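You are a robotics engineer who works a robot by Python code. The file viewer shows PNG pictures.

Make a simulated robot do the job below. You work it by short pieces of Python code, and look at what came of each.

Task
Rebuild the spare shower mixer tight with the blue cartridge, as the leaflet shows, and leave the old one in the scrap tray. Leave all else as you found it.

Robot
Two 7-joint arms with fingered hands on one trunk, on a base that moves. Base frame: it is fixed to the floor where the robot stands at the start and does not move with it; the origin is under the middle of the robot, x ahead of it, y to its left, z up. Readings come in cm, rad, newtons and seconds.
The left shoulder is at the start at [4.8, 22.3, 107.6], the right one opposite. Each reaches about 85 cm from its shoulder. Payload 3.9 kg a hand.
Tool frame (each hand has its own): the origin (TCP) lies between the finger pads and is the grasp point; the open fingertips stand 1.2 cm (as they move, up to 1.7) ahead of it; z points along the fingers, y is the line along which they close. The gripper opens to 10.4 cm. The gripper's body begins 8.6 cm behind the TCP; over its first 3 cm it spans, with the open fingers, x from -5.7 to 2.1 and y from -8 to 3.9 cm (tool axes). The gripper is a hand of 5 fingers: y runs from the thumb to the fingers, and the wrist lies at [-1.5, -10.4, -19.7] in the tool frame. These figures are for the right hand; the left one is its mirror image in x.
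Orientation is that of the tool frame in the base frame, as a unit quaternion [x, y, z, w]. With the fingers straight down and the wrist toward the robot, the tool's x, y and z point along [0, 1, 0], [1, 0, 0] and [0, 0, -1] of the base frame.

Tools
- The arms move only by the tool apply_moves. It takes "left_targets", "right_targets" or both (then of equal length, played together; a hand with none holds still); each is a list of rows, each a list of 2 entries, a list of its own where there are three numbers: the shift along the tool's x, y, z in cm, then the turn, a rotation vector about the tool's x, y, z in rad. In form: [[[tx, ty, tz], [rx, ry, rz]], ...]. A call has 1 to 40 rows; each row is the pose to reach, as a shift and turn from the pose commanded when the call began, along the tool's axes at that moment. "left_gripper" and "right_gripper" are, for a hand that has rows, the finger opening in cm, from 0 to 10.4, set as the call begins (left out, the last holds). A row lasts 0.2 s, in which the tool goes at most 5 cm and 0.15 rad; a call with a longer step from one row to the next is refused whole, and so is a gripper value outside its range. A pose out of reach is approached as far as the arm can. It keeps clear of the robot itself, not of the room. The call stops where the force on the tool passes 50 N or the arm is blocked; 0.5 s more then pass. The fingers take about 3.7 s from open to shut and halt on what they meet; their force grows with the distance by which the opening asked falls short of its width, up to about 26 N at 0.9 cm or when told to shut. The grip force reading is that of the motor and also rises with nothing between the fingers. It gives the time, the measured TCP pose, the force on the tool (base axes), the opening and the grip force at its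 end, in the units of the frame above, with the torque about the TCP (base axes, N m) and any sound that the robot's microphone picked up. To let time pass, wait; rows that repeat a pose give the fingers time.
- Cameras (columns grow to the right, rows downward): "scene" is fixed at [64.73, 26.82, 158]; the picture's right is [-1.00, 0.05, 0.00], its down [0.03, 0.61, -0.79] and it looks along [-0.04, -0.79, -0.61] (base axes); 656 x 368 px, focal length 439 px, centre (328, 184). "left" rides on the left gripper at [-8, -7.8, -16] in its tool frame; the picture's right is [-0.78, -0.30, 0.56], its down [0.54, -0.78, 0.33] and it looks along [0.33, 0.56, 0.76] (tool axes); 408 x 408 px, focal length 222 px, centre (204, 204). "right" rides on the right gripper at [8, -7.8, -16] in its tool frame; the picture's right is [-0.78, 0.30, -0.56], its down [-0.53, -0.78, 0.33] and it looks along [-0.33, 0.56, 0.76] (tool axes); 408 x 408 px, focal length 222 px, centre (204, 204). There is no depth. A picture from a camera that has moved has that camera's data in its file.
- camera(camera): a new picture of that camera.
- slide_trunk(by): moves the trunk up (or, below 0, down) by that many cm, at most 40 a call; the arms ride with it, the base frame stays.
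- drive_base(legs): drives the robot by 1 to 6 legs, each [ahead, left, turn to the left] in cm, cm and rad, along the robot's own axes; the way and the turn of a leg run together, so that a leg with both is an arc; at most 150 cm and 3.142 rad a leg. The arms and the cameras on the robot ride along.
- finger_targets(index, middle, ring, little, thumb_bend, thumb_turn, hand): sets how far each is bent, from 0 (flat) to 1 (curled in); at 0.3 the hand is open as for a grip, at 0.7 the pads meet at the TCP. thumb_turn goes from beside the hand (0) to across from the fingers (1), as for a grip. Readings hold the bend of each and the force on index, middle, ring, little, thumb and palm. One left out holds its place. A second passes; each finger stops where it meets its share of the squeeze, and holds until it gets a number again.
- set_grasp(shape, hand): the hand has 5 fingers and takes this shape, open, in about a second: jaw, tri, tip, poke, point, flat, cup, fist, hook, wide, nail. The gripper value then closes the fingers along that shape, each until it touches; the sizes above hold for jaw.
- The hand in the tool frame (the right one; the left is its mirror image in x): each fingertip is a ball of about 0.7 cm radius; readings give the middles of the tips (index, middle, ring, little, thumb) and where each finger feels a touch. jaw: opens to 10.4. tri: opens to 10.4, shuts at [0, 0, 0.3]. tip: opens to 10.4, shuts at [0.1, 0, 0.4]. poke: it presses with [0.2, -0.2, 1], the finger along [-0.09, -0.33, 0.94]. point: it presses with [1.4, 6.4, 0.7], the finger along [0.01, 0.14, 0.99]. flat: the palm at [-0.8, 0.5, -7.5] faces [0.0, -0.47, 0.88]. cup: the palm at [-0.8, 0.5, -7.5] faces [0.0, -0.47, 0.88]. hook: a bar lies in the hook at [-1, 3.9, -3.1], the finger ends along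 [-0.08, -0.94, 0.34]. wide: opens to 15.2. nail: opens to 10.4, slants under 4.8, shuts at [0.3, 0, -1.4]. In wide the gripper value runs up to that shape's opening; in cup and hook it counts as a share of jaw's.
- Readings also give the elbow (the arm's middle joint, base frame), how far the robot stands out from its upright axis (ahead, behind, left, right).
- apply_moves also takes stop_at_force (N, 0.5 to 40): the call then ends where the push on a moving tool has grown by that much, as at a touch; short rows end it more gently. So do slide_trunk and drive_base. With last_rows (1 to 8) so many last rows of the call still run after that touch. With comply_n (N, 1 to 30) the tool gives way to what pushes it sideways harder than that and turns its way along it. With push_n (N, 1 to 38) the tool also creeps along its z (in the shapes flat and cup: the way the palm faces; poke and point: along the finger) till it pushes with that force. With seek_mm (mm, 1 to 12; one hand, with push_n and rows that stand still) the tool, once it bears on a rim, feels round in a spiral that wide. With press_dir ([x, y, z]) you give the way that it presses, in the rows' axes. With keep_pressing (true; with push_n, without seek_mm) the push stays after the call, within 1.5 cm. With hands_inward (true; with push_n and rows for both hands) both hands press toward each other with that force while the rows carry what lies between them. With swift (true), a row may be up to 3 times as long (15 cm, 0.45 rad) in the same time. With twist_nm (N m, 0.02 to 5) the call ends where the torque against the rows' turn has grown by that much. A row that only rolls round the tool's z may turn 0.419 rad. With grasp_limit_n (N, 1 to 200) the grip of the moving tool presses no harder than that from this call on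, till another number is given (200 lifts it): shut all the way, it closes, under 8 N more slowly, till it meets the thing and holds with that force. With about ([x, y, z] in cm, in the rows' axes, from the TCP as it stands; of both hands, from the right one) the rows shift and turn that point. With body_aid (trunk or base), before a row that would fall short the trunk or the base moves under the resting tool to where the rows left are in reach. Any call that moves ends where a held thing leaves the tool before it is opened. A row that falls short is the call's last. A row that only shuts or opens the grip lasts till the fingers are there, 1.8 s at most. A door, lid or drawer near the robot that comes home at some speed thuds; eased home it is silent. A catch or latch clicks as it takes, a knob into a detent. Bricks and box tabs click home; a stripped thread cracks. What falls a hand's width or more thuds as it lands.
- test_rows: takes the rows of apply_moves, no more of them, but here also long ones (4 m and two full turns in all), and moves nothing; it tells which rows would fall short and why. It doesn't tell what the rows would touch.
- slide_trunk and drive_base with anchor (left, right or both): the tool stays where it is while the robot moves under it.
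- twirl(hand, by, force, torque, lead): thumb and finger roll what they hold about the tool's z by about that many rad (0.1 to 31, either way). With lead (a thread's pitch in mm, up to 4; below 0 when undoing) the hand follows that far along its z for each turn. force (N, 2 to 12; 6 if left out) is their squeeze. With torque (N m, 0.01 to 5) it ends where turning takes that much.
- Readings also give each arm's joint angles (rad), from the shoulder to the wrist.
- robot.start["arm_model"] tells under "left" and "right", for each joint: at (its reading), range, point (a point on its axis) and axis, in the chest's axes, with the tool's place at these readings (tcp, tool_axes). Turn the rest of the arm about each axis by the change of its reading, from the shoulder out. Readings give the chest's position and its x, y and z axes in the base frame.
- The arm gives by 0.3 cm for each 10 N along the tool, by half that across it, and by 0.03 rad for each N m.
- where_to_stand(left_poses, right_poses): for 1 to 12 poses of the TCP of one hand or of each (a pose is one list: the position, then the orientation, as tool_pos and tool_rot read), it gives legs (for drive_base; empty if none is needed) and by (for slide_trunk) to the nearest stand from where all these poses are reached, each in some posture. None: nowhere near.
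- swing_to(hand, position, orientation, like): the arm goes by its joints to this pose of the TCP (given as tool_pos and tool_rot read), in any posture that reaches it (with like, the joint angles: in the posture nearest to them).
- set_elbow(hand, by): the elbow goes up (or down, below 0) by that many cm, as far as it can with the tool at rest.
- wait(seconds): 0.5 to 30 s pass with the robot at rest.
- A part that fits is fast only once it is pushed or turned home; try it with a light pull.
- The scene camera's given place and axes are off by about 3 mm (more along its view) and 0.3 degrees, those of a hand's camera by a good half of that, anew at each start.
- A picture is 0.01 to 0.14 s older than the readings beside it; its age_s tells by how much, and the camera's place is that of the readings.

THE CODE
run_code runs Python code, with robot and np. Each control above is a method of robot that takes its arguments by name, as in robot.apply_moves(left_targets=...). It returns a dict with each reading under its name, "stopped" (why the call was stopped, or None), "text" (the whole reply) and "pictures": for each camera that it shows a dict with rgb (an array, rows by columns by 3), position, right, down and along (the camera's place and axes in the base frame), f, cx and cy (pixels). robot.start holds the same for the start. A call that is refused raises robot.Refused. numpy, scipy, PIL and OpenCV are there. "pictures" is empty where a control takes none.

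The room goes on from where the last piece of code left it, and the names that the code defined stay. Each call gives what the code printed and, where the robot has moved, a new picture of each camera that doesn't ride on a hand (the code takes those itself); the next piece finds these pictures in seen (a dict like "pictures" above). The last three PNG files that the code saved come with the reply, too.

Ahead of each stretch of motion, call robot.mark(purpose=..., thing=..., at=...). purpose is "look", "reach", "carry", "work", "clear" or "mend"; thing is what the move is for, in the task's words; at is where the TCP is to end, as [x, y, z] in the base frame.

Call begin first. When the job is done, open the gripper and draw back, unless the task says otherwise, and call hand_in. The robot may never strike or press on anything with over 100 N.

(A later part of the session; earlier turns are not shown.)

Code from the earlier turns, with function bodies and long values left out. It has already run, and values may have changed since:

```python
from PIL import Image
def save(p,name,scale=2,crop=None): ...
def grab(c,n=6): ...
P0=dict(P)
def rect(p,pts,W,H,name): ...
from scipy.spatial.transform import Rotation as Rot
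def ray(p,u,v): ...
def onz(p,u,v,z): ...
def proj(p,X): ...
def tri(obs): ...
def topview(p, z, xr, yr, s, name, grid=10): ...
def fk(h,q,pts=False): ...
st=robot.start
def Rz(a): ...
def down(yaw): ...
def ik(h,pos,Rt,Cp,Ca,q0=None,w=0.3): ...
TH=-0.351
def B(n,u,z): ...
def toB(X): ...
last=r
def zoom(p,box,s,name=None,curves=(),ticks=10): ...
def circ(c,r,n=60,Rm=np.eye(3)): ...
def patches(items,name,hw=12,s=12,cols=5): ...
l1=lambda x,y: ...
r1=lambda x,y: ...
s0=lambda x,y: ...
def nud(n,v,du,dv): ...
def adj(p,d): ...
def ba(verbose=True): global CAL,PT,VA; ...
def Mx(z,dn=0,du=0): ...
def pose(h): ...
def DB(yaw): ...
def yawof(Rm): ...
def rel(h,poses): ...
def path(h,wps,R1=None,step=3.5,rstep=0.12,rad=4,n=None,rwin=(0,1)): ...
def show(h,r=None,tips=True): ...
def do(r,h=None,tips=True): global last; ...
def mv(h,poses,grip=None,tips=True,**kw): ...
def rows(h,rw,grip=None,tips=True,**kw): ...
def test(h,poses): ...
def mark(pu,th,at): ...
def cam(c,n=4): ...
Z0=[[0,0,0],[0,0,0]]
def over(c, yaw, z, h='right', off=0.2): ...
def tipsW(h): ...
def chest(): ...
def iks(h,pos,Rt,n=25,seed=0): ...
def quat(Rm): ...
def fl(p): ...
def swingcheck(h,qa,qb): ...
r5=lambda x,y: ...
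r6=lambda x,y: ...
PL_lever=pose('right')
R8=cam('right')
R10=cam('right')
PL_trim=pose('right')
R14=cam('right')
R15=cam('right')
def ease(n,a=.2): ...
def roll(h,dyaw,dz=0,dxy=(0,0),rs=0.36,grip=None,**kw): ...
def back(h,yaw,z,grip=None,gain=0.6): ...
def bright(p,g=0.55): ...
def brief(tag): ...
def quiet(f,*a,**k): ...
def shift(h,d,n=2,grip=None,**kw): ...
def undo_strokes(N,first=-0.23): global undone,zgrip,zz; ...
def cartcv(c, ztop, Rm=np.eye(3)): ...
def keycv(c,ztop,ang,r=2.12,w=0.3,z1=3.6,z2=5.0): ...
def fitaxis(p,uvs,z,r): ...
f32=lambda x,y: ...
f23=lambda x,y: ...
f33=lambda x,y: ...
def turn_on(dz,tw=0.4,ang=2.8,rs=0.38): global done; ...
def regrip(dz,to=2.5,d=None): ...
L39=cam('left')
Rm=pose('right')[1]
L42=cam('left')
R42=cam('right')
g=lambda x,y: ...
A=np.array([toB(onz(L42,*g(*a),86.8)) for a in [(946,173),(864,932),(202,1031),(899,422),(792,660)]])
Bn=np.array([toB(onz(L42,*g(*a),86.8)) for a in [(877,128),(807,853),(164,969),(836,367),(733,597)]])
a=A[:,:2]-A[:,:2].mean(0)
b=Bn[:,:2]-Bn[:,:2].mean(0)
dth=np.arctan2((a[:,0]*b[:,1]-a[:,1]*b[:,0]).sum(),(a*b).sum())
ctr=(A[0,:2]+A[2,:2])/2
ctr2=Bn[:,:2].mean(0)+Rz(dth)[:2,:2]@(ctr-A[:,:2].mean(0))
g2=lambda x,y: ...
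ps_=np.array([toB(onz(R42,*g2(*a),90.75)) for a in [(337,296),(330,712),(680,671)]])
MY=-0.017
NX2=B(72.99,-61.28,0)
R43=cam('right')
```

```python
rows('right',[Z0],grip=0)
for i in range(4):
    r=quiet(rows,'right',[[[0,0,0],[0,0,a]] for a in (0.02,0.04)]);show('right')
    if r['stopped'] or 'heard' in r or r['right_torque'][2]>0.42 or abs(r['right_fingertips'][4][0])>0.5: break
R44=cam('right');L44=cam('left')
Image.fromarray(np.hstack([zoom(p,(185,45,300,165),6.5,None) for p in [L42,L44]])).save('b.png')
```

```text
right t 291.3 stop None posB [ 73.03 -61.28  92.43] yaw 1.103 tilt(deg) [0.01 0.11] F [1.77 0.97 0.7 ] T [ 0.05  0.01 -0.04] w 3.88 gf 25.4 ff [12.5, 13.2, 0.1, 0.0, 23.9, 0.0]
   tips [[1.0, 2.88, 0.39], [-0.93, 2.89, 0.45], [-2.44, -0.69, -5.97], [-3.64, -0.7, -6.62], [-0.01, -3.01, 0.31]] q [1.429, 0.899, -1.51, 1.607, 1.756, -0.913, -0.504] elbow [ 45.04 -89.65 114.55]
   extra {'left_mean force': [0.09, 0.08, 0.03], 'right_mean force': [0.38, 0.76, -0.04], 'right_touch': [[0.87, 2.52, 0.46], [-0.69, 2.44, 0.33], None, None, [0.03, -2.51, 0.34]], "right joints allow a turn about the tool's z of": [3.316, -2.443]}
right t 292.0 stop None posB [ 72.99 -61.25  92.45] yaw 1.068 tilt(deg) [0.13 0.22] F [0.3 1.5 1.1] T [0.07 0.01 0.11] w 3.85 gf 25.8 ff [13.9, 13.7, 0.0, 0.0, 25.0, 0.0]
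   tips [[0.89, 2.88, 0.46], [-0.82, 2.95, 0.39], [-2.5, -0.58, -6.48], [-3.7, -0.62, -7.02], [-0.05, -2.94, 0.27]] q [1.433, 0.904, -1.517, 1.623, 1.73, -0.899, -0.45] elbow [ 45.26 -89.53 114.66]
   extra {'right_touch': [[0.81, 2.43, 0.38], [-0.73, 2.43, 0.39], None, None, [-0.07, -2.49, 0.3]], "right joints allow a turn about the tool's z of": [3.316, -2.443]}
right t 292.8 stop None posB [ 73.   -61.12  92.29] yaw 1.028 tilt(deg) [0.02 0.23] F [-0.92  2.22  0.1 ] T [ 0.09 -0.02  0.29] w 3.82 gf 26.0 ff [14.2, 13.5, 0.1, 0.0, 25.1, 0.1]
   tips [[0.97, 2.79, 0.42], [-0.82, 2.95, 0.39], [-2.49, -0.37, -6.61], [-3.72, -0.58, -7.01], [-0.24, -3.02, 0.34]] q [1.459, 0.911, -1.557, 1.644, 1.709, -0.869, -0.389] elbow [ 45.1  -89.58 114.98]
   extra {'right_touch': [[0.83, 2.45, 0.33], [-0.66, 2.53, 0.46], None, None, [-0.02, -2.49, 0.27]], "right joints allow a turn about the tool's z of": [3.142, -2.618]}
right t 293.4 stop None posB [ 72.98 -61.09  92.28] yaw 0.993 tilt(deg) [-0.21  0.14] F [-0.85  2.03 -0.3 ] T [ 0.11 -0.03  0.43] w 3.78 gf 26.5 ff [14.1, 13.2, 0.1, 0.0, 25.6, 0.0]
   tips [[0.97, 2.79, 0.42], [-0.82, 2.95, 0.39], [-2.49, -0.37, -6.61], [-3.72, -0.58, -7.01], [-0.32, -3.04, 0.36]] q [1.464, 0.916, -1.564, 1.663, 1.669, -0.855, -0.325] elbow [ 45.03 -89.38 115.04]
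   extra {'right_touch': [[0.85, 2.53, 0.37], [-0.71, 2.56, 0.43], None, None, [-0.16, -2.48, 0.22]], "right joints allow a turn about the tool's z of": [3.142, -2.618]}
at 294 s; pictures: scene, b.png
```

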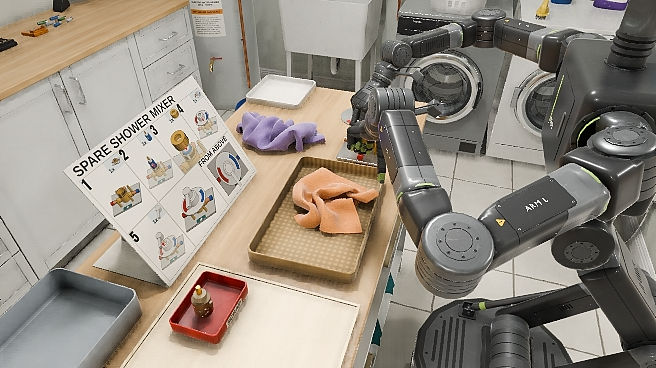

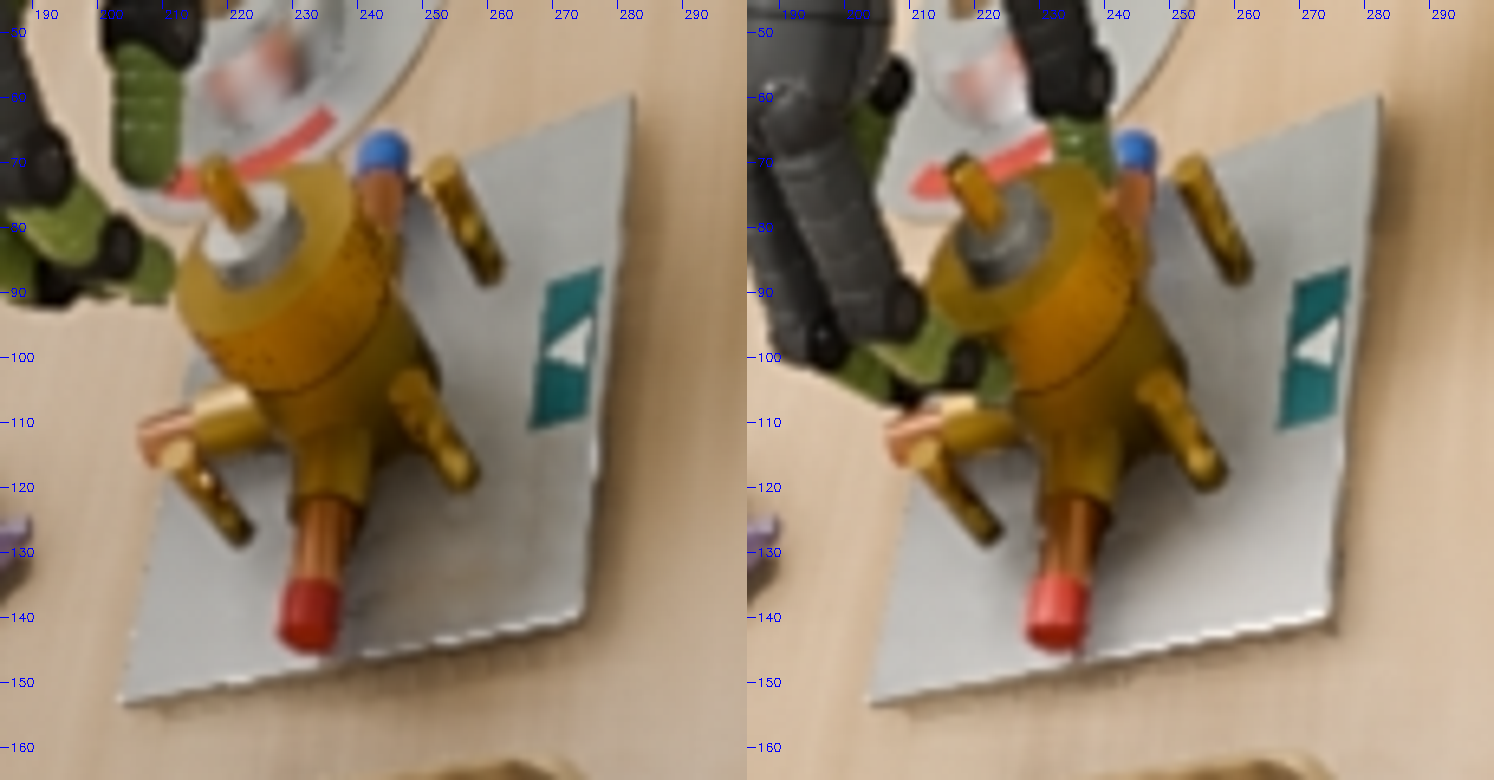

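```python
r=quiet(rows,'right',[[[0,0,0],[0,0,a]] for a in (0.015,0.03)]);show('right')
mark('clear','mixer nut',NX2+[0,0,100])
rows('right',[Z0],grip=7.2)
L45=cam('left')
print(toB(PL_trim[0]),yawof(PL_trim[1]))
if max(last['right_finger forces'])<0.5:
    TP=B(79.065,-78.475,88.0)
    mark('reach','mixer trim plate',TP)
    p0,_=pose('right')
    ps=path('right',[np.r_[p0[:2],101],np.r_[TP[:2],99],TP],DB(0.695),step=3.5,rad=4)
    t=test('right',ps)
    mv('right',ps)
    R46=cam('right');L46=cam('left')
    Image.fromarray(np.hstack([zoom(p,(105,170,265,340),4.8,None) for p in [R14,R46]])).save('a.png')
    Image.fromarray(np.hstack([zoom(p,(185,45,300,165),6.5,None) for p in [L42,L46]])).save('b.png')
    Image.fromarray(np.hstack([zoom(p,(0,0,170,190),4.5,None) for p in [R14,R46]])).save('c.png')
```

```text
right t 296.3 stop None posB [ 73.03 -61.21  92.45] yaw 0.963 tilt(deg) [0.26 0.2 ] F [ 3.52 -0.31  0.  ] T [0.01 0.   0.52] w 3.83 gf 26.1 ff [14.5, 12.0, 0.1, 0.1, 26.0, 0.0]
   tips [[0.94, 2.84, 0.35], [-0.87, 2.83, 0.43], [-2.49, -0.37, -6.61], [-3.72, -0.58, -7.01], [-0.05, -2.96, 0.36]] q [1.466, 0.922, -1.567, 1.674, 1.646, -0.845, -0.279] elbow [ 45.03 -90.15 115.7 ]
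   extra {'right_touch': [[0.8, 2.52, 0.43], [-0.73, 2.4, 0.4], None, None, [0.04, -2.57, 0.3]], "right joints allow a turn about the tool's z of": [3.142, -2.618]}
right t 298.1 stop None posB [ 72.98 -61.23  92.49] yaw 0.950 tilt(deg) [0.14 0.21] F [-1.01 -0.16  0.4 ] T [-0.02  0.02 -0.01] w 7.17 gf 0.1 ff [0.0, 0.0, 0.0, 0.0, 0.0, 0.1]
   tips [[0.92, 4.32, 0.43], [-0.83, 4.28, 0.48], [-2.47, -0.59, -5.65], [-3.64, -0.8, -6.2], [-0.04, -4.3, 0.26]] q [1.47, 0.922, -1.571, 1.677, 1.634, -0.843, -0.257] elbow [ 44.61 -89.97 115.63]
   extra {'left_mean force': [0.09, 0.06, -0.36], 'right_mean force': [0.86, -0.2, -0.65], "right joints allow a turn about the tool's z of": [3.142, -2.618]}
[ 79.07 -78.47  88.03] (np.float64(0.6964103900988842), array([-0.  , -0.01,  0.  ]))
test: every row is in reach
right fingertips at the last pose, as now bent (base frame): [[51.0, -98.6, 87.7], [51.6, -100.2, 87.7], [47.5, -103.4, 93.7], [47.7, -104.5, 94.3], [43.1, -102.4, 87.8]]
right t 302.1 stop None posB [ 79.19 -78.43  88.07] yaw 0.694 tilt(deg) [-0.01 -0.47] F [0.09 0.03 0.4 ] T [-0.01 -0.01 -0.02] w 7.15 gf 0.0 ff [0.0, 0.0, 0.0, 0.0, 0.1, 0.0]
   tips [[0.92, 4.32, 0.43], [-0.83, 4.28, 0.48], [-2.51, -0.72, -5.63], [-3.64, -0.8, -6.2], [-0.04, -4.3, 0.26]] q [1.353, 0.997, -1.515, 1.239, 1.857, -0.812, -0.627] elbow [ 42.29 -91.62 113.7 ]
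   extra {"right joints allow a turn about the tool's z of": [2.967, -0.873]}
at 302 s; pictures: scene, a.png, b.png, c.png
```

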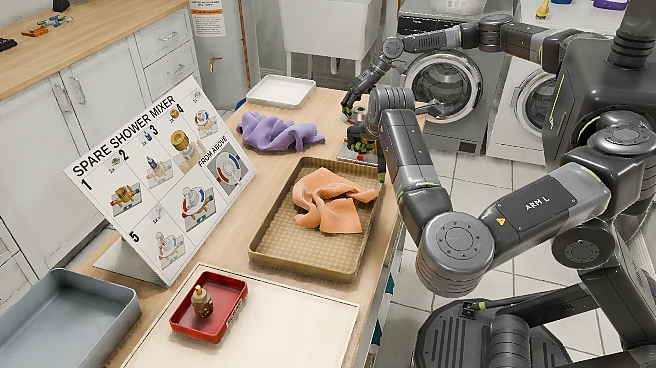

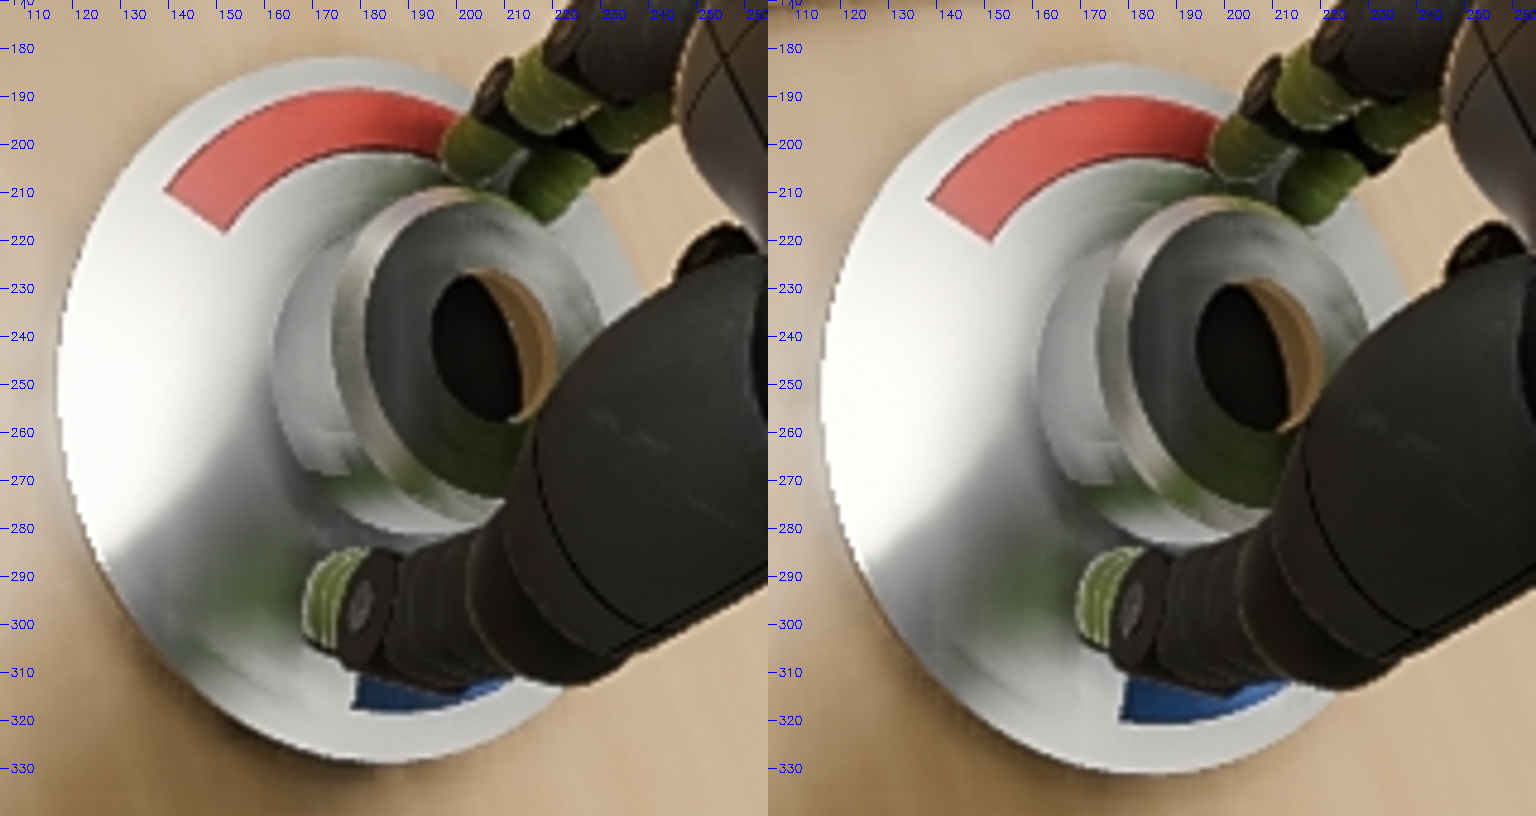

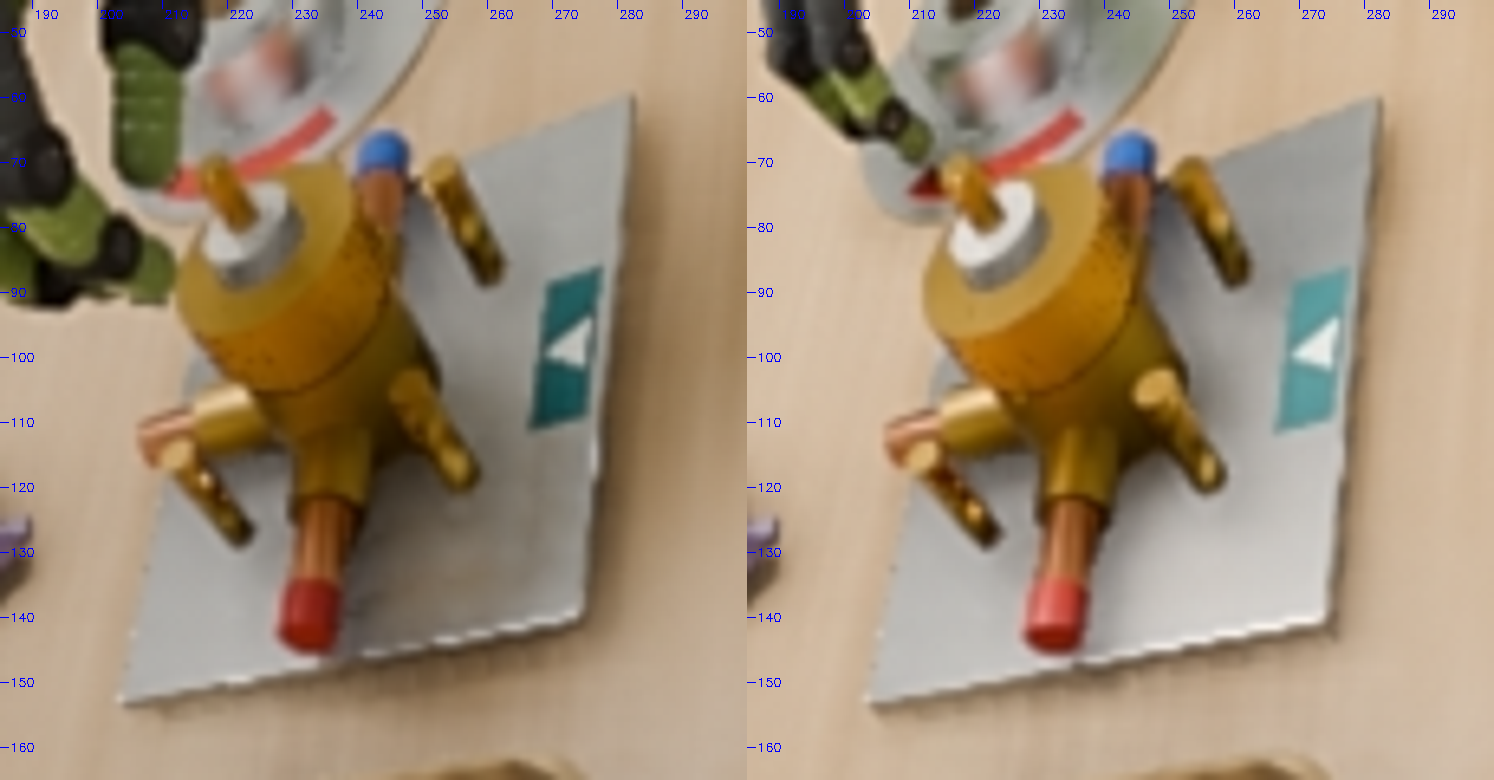

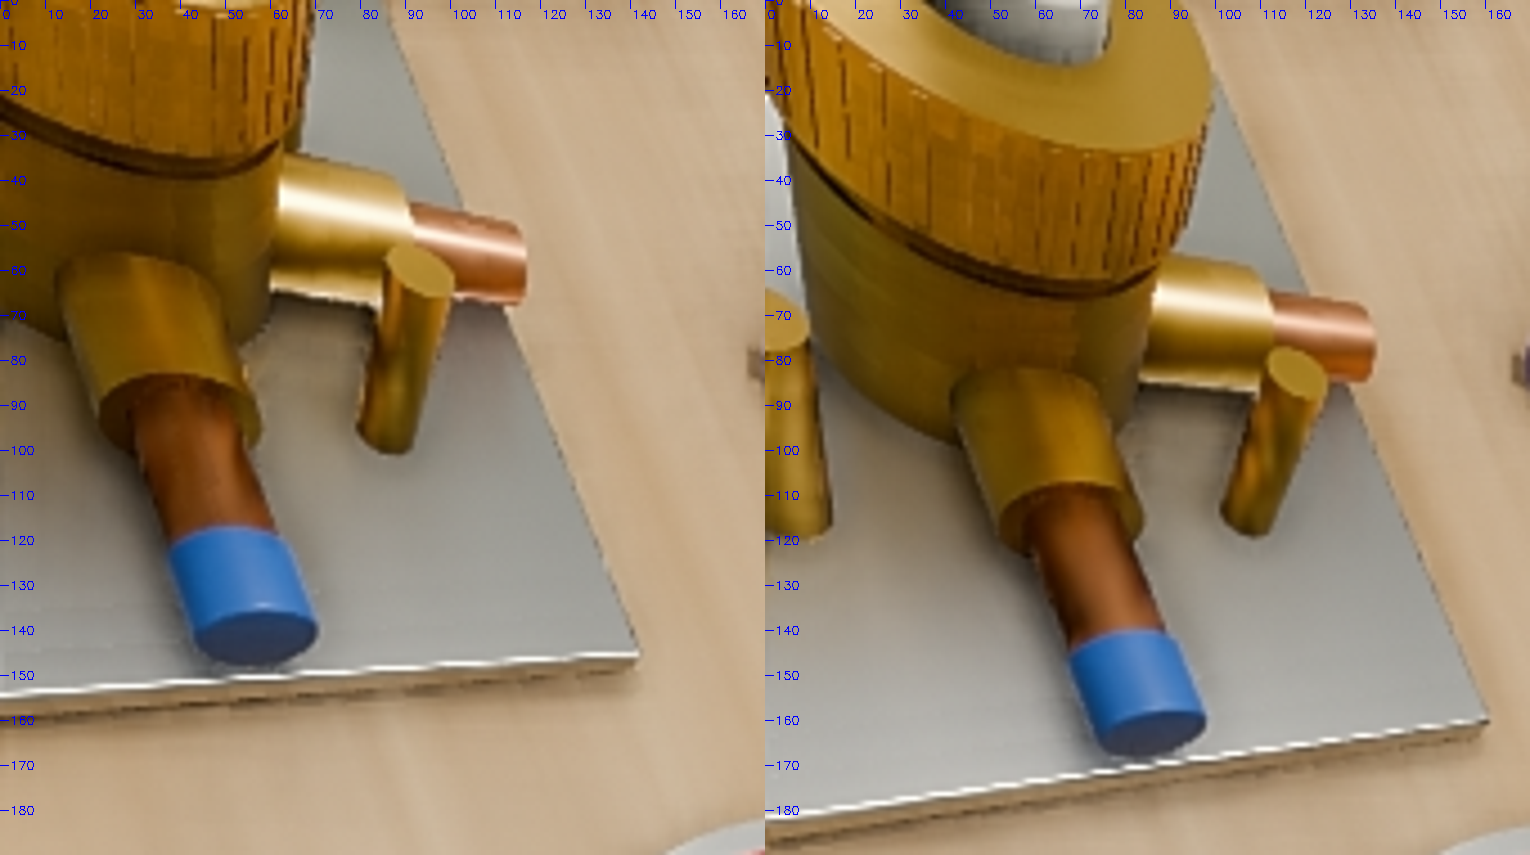

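```python
rows('right',[[[0.0,-0.14,0],[0,0,0]]]*8,grip=0)
R47=cam('right')
TX=B(72.91,-61.2,0)
mark('carry','mixer trim plate',TX+[0,0,92.7])
p0,_=pose('right')
ps=path('right',[np.r_[p0[:2],102],TX+[0,0,102.5],TX+[0,0,95.6]],DB(0.712),step=3.2,rad=3.5)
t=test('right',ps)
mv('right',ps)
R48=cam('right');L48=cam('left')
def tcp_of(p,h='right'):
    raw=p['raw'];A=Rot.from_matrix(np.array([raw['right'],raw['down'],raw['along']]).T).as_matrix()
    r0=P0[h];A0=Rot.from_matrix(np.array([r0['right'],r0['down'],r0['along']]).T).as_matrix()
    Rt=A@A0.T@Rot.from_quat(st[h+'_tool_rot']).as_matrix()
    return raw['position']-Rt@np.array([8 if h=='right' else -8,-7.8,-16]),Rt
def lab(c,ang): return np.array([c+Rz(TH+ang)@np.array([a,b,0]) for a,b in [(-6.6,2.5),(-6.6,-2.5),(-5.0,-2.5),(-5.0,2.5),(-7,8.45),(-7,-8.45),(7,8.45),(7,-8.45)]])
dz=R48['position'][2]-R10['position'][2]
c0=B(71.62,-59.43,0)
cv0=[(circ(c0+[0,0,93.4],2.9),(255,0,0)),circ(c0+[0,0,91.1],6.6,120)]+[(x,(255,0,255)) for x in lab(c0+[0,0,86.8],-0.027)]
cv1=[(circ(Mx(93.4+dz),2.9),(255,0,0)),circ(Mx(91.1+dz),6.6,120)]+[(x,(255,0,255)) for x in lab(Mx(86.8),MY)]
Image.fromarray(np.hstack([zoom(R10,(85,165,245,340),5,None,cv0),zoom(R48,(85,165,245,340),5,None,cv1)])).save('a.png')
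zoom(L48,(175,35,300,165),7,'b.png',cv1);
```

```text
right t 306.2 stop None posB [ 79.03 -78.61  88.06] yaw 0.694 tilt(deg) [ 0.02 -0.36] F [ 0.46  0.49 -0.4 ] T [-0.02  0.03 -0.01] w 4.65 gf 25.8 ff [11.9, 12.5, 0.1, 0.1, 24.8, 0.0]
   tips [[1.06, 3.2, 0.37], [-0.89, 3.33, 0.39], [-2.55, -0.65, -6.29], [-3.62, -0.64, -6.83], [-0.05, -3.34, 0.29]] q [1.351, 1.002, -1.513, 1.241, 1.857, -0.813, -0.628] elbow [ 42.62 -91.55 113.58]
   extra {'left_mean force': [0.21, -0.1, -0.1], 'right_mean force': [0.27, -0.19, -0.09], 'right_touch': [[0.74, 2.76, 0.46], [-0.7, 2.93, 0.42], None, None, [0.06, -2.94, 0.22]], "right joints allow a turn about the tool's z of": [2.967, -0.873]}
test: every row is in reach
right fingertips at the last pose, as now bent (base frame): [[50.0, -80.4, 95.1], [50.8, -82.1, 95.1], [47.7, -85.0, 101.9], [48.0, -86.0, 102.4], [44.2, -83.7, 95.2]]
right t 309.7 stop None posB [ 72.82 -61.13  95.48] yaw 0.711 tilt(deg) [-0.33  0.09] F [-0.75  0.9  -0.8 ] T [-0.01  0.01  0.02] w 4.64 gf 25.9 ff [12.2, 12.6, 0.0, 0.0, 24.7, 0.0]
   tips [[0.88, 3.19, 0.44], [-0.89, 3.33, 0.39], [-2.54, -0.48, -6.46], [-3.65, -0.6, -6.98], [-0.05, -3.34, 0.29]] q [1.552, 0.946, -1.593, 1.798, 1.412, -0.881, 0.185] elbow [ 44.45 -90.26 117.28]
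   extra {'right_touch': [[0.72, 2.82, 0.4], [-0.7, 2.88, 0.45], None, None, [0.0, -2.91, 0.35]], "right joints allow a turn about the tool's z of": [2.967, -2.793]}
at 310 s; pictures: scene, a.png, b.png
```

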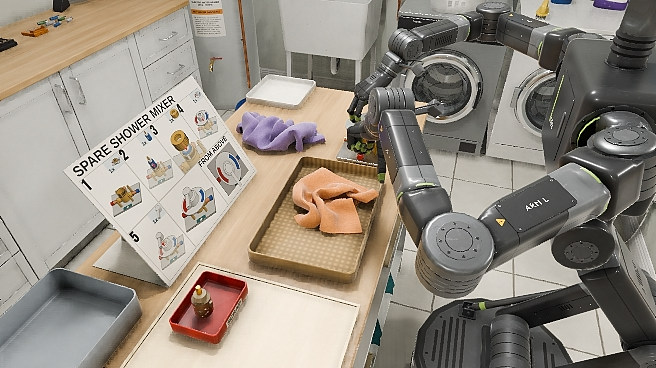

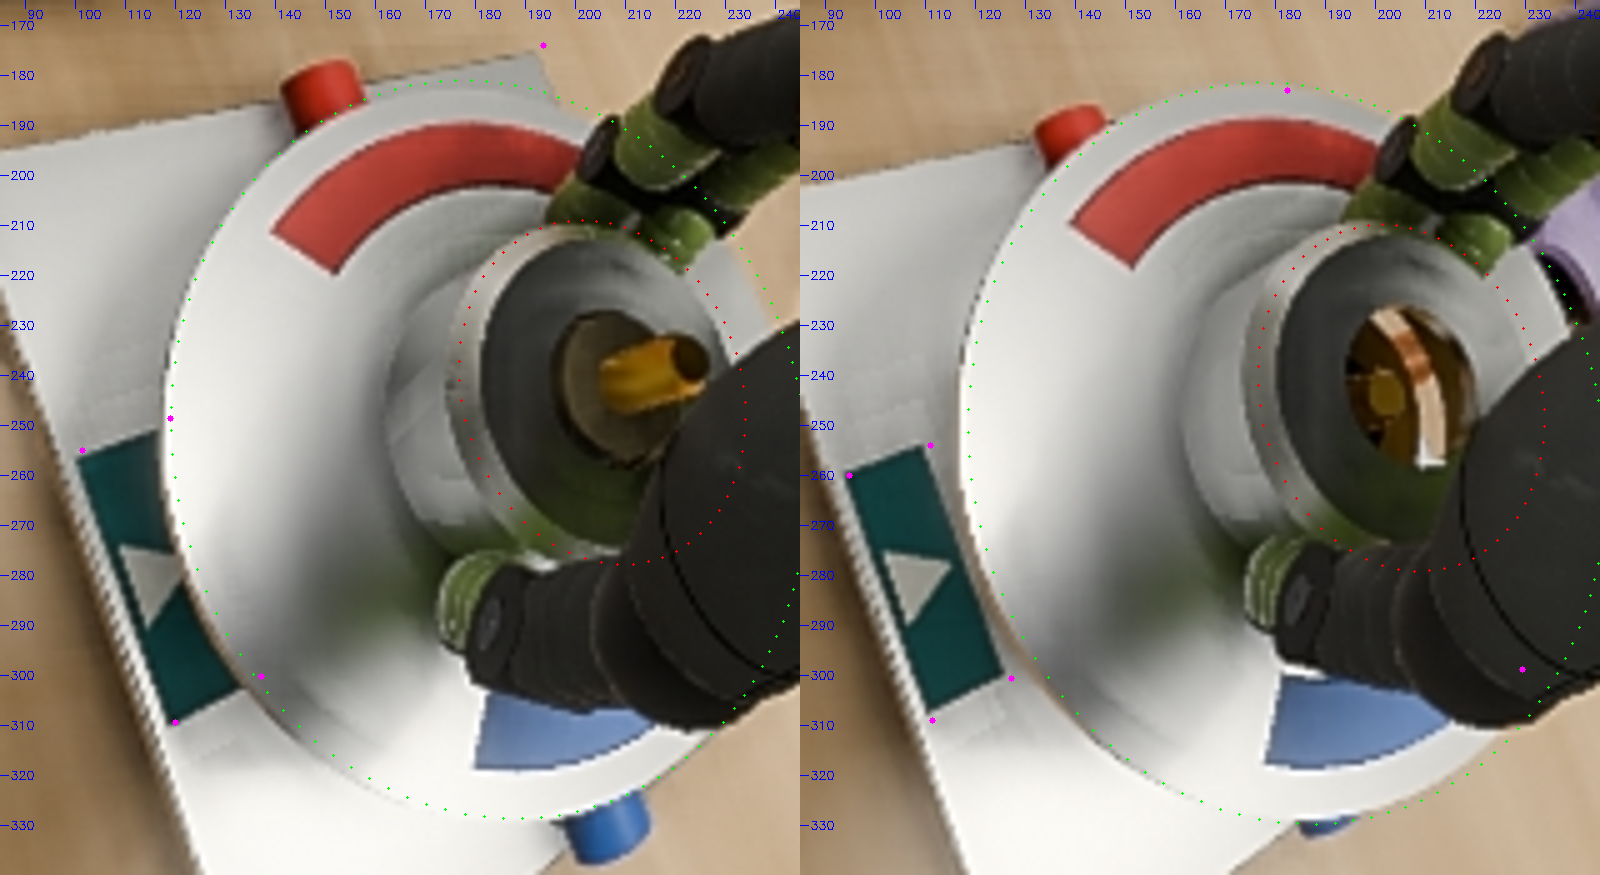

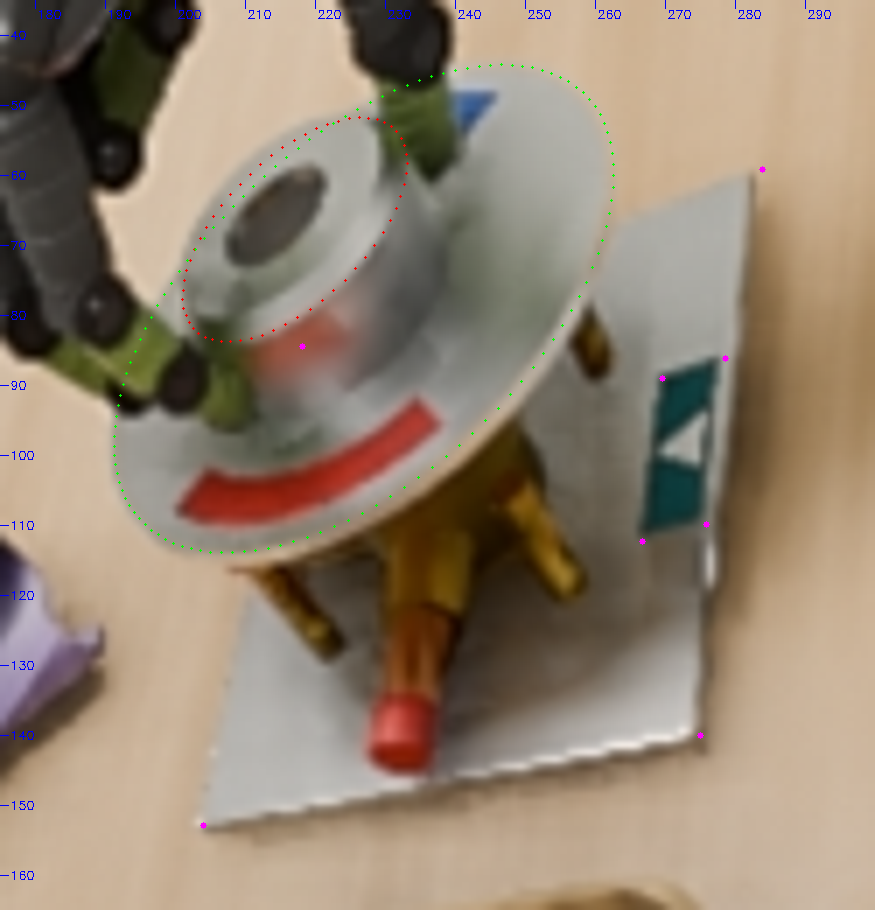

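```python
Rm=pose('right')[1]
rows('right',[[fl(Rm.T@B(0.0,0.0,-z)),[0,0,0]] for z in [0.4,0.8,1.2,1.6,2.0,2.3,2.6,2.85,3.05,3.25]],stop_at_force=7)
R49=cam('right');L49=cam('left')
cv1=[(circ(Mx(93.4),2.9),(255,0,0)),circ(Mx(91.1),6.6,120)]
Image.fromarray(np.hstack([zoom(R10,(85,165,245,340),5,None),zoom(R49,(85,165,245,340),5,None)])).save('a.png')
zoom(L49,(175,35,300,165),7,'b.png',cv1);
```

```text
right t 314.3 stop None posB [ 72.77 -61.05  92.5 ] yaw 0.711 tilt(deg) [-0.25 -0.05] F [-1.06 -0.6   4.5 ] T [ 0.02 -0.   -0.01] w 4.61 gf 26.0 ff [12.6, 12.5, 0.0, 0.0, 26.4, 0.0]
   tips [[0.88, 3.19, 0.44], [-0.89, 3.33, 0.39], [-2.49, -0.42, -6.6], [-3.66, -0.65, -7.15], [-0.07, -3.42, 0.27]] q [1.491, 0.937, -1.606, 1.782, 1.36, -0.826, 0.19] elbow [ 44.75 -90.39 115.86]
   extra {'right_touch': [[0.69, 2.78, 0.41], [-0.75, 2.86, 0.4], None, None, [-0.15, -2.98, 0.25]], "right joints allow a turn about the tool's z of": [2.967, -2.793], 'heard': 'snap'}
at 315 s; pictures: scene, a.png, b.png
```

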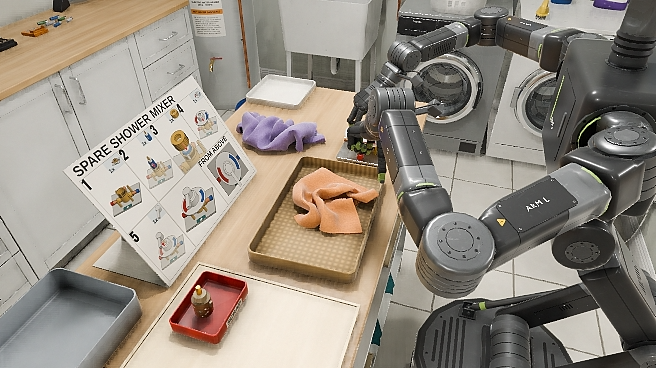

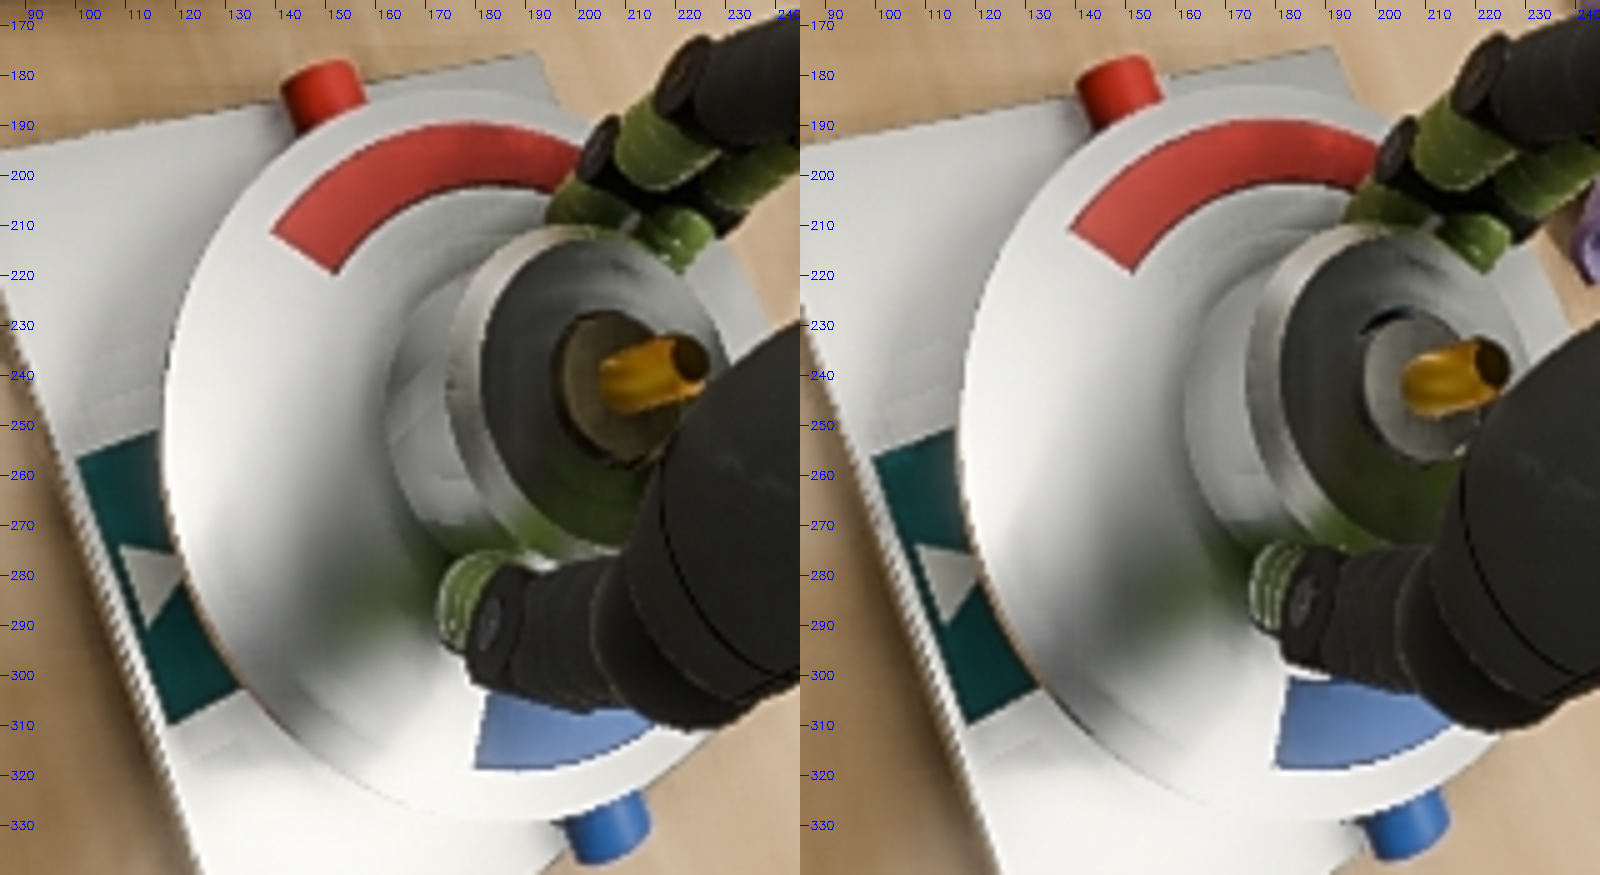

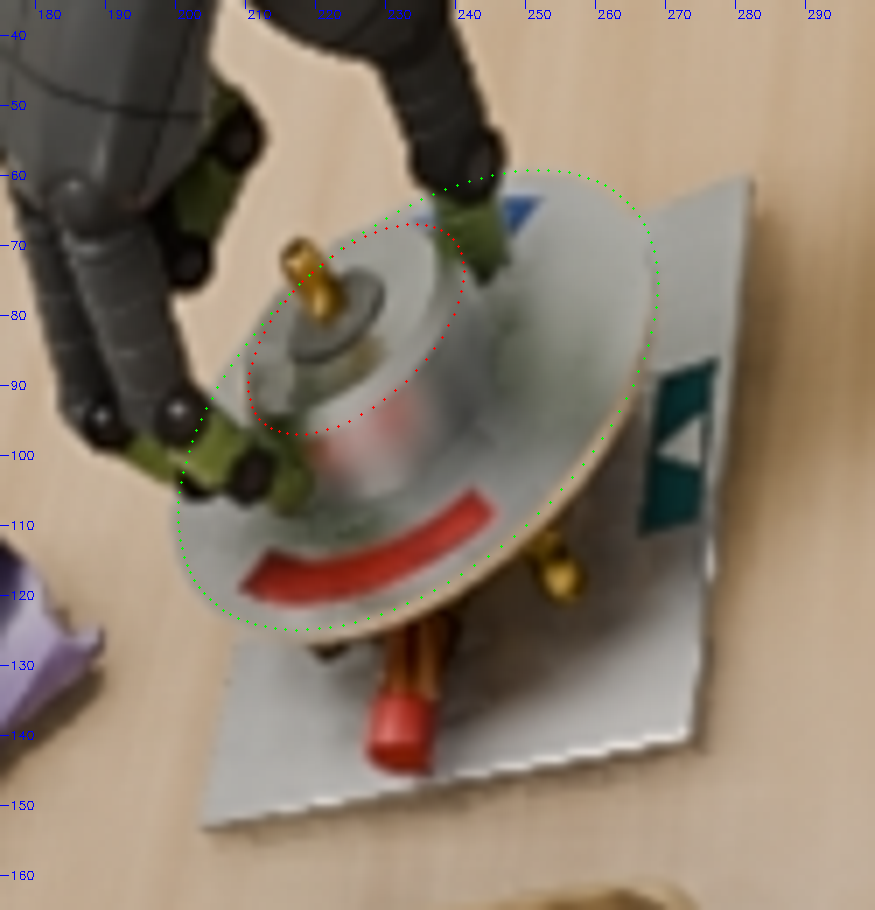

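```python
mark('work','mixer trim plate',TX+[0,0,92.6])
r=rows('right',[[[0,0,z],[0,0,0]] for z in [0.2,0.35,0.35,0.1,-0.15,-0.33,-0.33,-0.33]])
if 'heard' not in r and r['right_mean force'][2]>-2.2 and r['right_wrist_force'][2]>-2.5:
    r=rows('right',[[[0,0,z],[0,0,0]] for z in [-0.1,-0.1,-0.1,-0.1]])
R50=cam('right')
Image.fromarray(np.hstack([zoom(p,(165,200,245,280),9,None) for p in [R49,R50]])).save('a.png')
```

```text
right t 316.3 stop None posB [ 72.77 -61.04  92.53] yaw 0.711 tilt(deg) [-0.33  0.09] F [-0.08 -0.67 -1.  ] T [ 0.06 -0.04  0.02] w 4.6 gf 26.2 ff [13.4, 12.8, 0.0, 0.1, 25.5, 0.0]
   tips [[0.88, 3.19, 0.44], [-0.89, 3.33, 0.39], [-2.49, -0.42, -6.6], [-3.66, -0.65, -7.15], [-0.07, -3.42, 0.27]] q [1.518, 0.937, -1.639, 1.787, 1.368, -0.813, 0.197] elbow [ 44.45 -90.19 116.37]
   extra {'left_mean force': [0.08, 0.06, 0.06], 'right_mean force': [-0.06, -0.5, -0.76], 'right_touch': [[0.72, 2.77, 0.33], [-0.67, 2.88, 0.31], None, None, [-0.21, -2.97, 0.32]], "right joints allow a turn about the tool's z of": [2.967, -2.793]}
right t 317.2 stop None posB [ 72.74 -61.2   92.6 ] yaw 0.714 tilt(deg) [-0.25 -0.05] F [ 0.99  0.79 -4.1 ] T [ 0.09 -0.1   0.1 ] w 4.56 gf 26.3 ff [14.3, 12.4, 0.0, 0.0, 24.7, 0.0]
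   tips [[0.88, 3.19, 0.44], [-0.89, 3.33, 0.39], [-2.49, -0.42, -6.6], [-3.66, -0.65, -7.15], [-0.06, -3.3, 0.34]] q [1.518, 0.941, -1.637, 1.787, 1.372, -0.813, 0.192] elbow [ 44.37 -90.14 116.33]
   extra {'left_mean force': [0.47, -0.03, -0.18], 'right_mean force': [0.57, 1.22, -4.1], 'right_touch': [[0.69, 2.9, 0.38], [-0.69, 2.97, 0.38], None, None, [-0.07, -2.87, 0.28]], "right joints allow a turn about the tool's z of": [2.967, -2.793]}
at 317 s; pictures: scene, a.png
```

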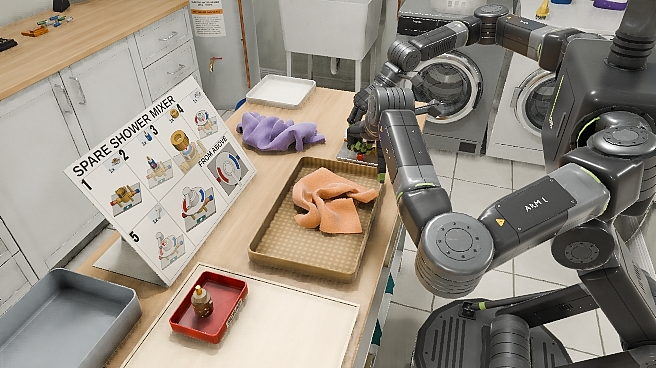

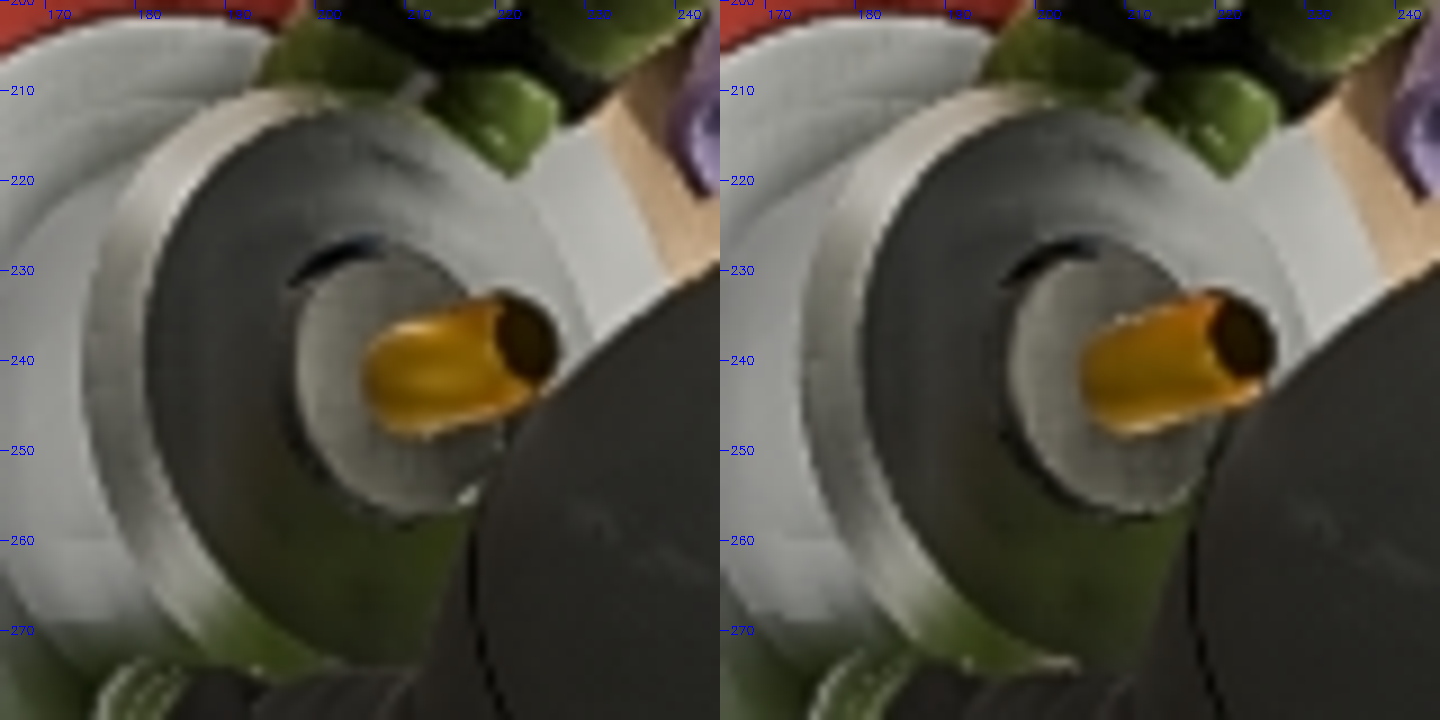

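```python
mark('clear','mixer trim plate',TX+[0,0,100])
rows('right',[[[0,0,0.1],[0,0,0]]]*6,grip=7.0)
print(toB(PL_lever[0]),yawof(PL_lever[1]))
if max(last['right_finger forces'])<0.5 and 'heard' not in last:
    LV=B(68.42,-88.02,87.62)
    mark('reach','mixer lever',LV)
    p0,_=pose('right')
    ps=path('right',[np.r_[p0[:2],101],np.r_[LV[:2],98],LV],DB(0.604),step=3.8,rad=4)
    t=test('right',ps)
    mv('right',ps)
    R51=cam('right');L51=cam('left')
    Image.fromarray(np.hstack([zoom(p,(90,170,250,320),4.8,None) for p in [R8,R51]])).save('a.png')
    zoom(L51,(175,35,300,165),7,'b.png',cv1+[(Mx(95.65),(255,0,255))]);
```

```text
right t 319.0 stop None posB [ 72.72 -61.17  92.59] yaw 0.709 tilt(deg) [-0.44  0.12] F [ 0.65 -0.61 -0.3 ] T [-0.   -0.02 -0.02] w 7.1 gf 0.0 ff [0.0, 0.1, 0.1, 0.0, 0.1, 0.1]
   tips [[0.96, 4.29, 0.41], [-0.87, 4.27, 0.37], [-2.51, -0.68, -5.63], [-3.73, -0.81, -6.31], [-0.01, -4.29, 0.26]] q [1.518, 0.937, -1.639, 1.787, 1.368, -0.815, 0.197] elbow [ 44.47 -89.95 116.4 ]
   extra {'left_mean force': [-0.12, 0.05, 0.19], 'right_mean force': [0.13, 0.03, -0.27], "right joints allow a turn about the tool's z of": [2.967, -2.793]}
[ 68.37 -88.06  87.6 ] (np.float64(0.6035666609538948), array([-0., -0.,  0.]))
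test: every row is in reach
right fingertips at the last pose, as now bent (base frame): [[38.1, -104.3, 87.2], [38.5, -106.0, 87.2], [34.2, -108.8, 93.1], [34.4, -110.0, 93.8], [30.1, -107.3, 87.2]]
right t 322.6 stop None posB [ 68.53 -88.04  87.57] yaw 0.612 tilt(deg) [-0.08  0.14] F [ 0.7  -0.17  1.1 ] T [ 0.   -0.04 -0.05] w 7.06 gf 0.1 ff [0.0, 0.1, 0.0, 0.1, 0.0, 0.0]
   tips [[0.96, 4.29, 0.41], [-0.87, 4.27, 0.37], [-2.41, -0.66, -5.5], [-3.65, -0.81, -6.27], [-0.01, -4.29, 0.26]] q [1.349, 1.368, -1.613, 1.485, 1.976, -0.738, -0.731] elbow [ 31.72 -96.78 116.09]
   extra {"right joints allow a turn about the tool's z of": [3.491, -2.269]}
at 323 s; pictures: scene, a.png, b.png
```

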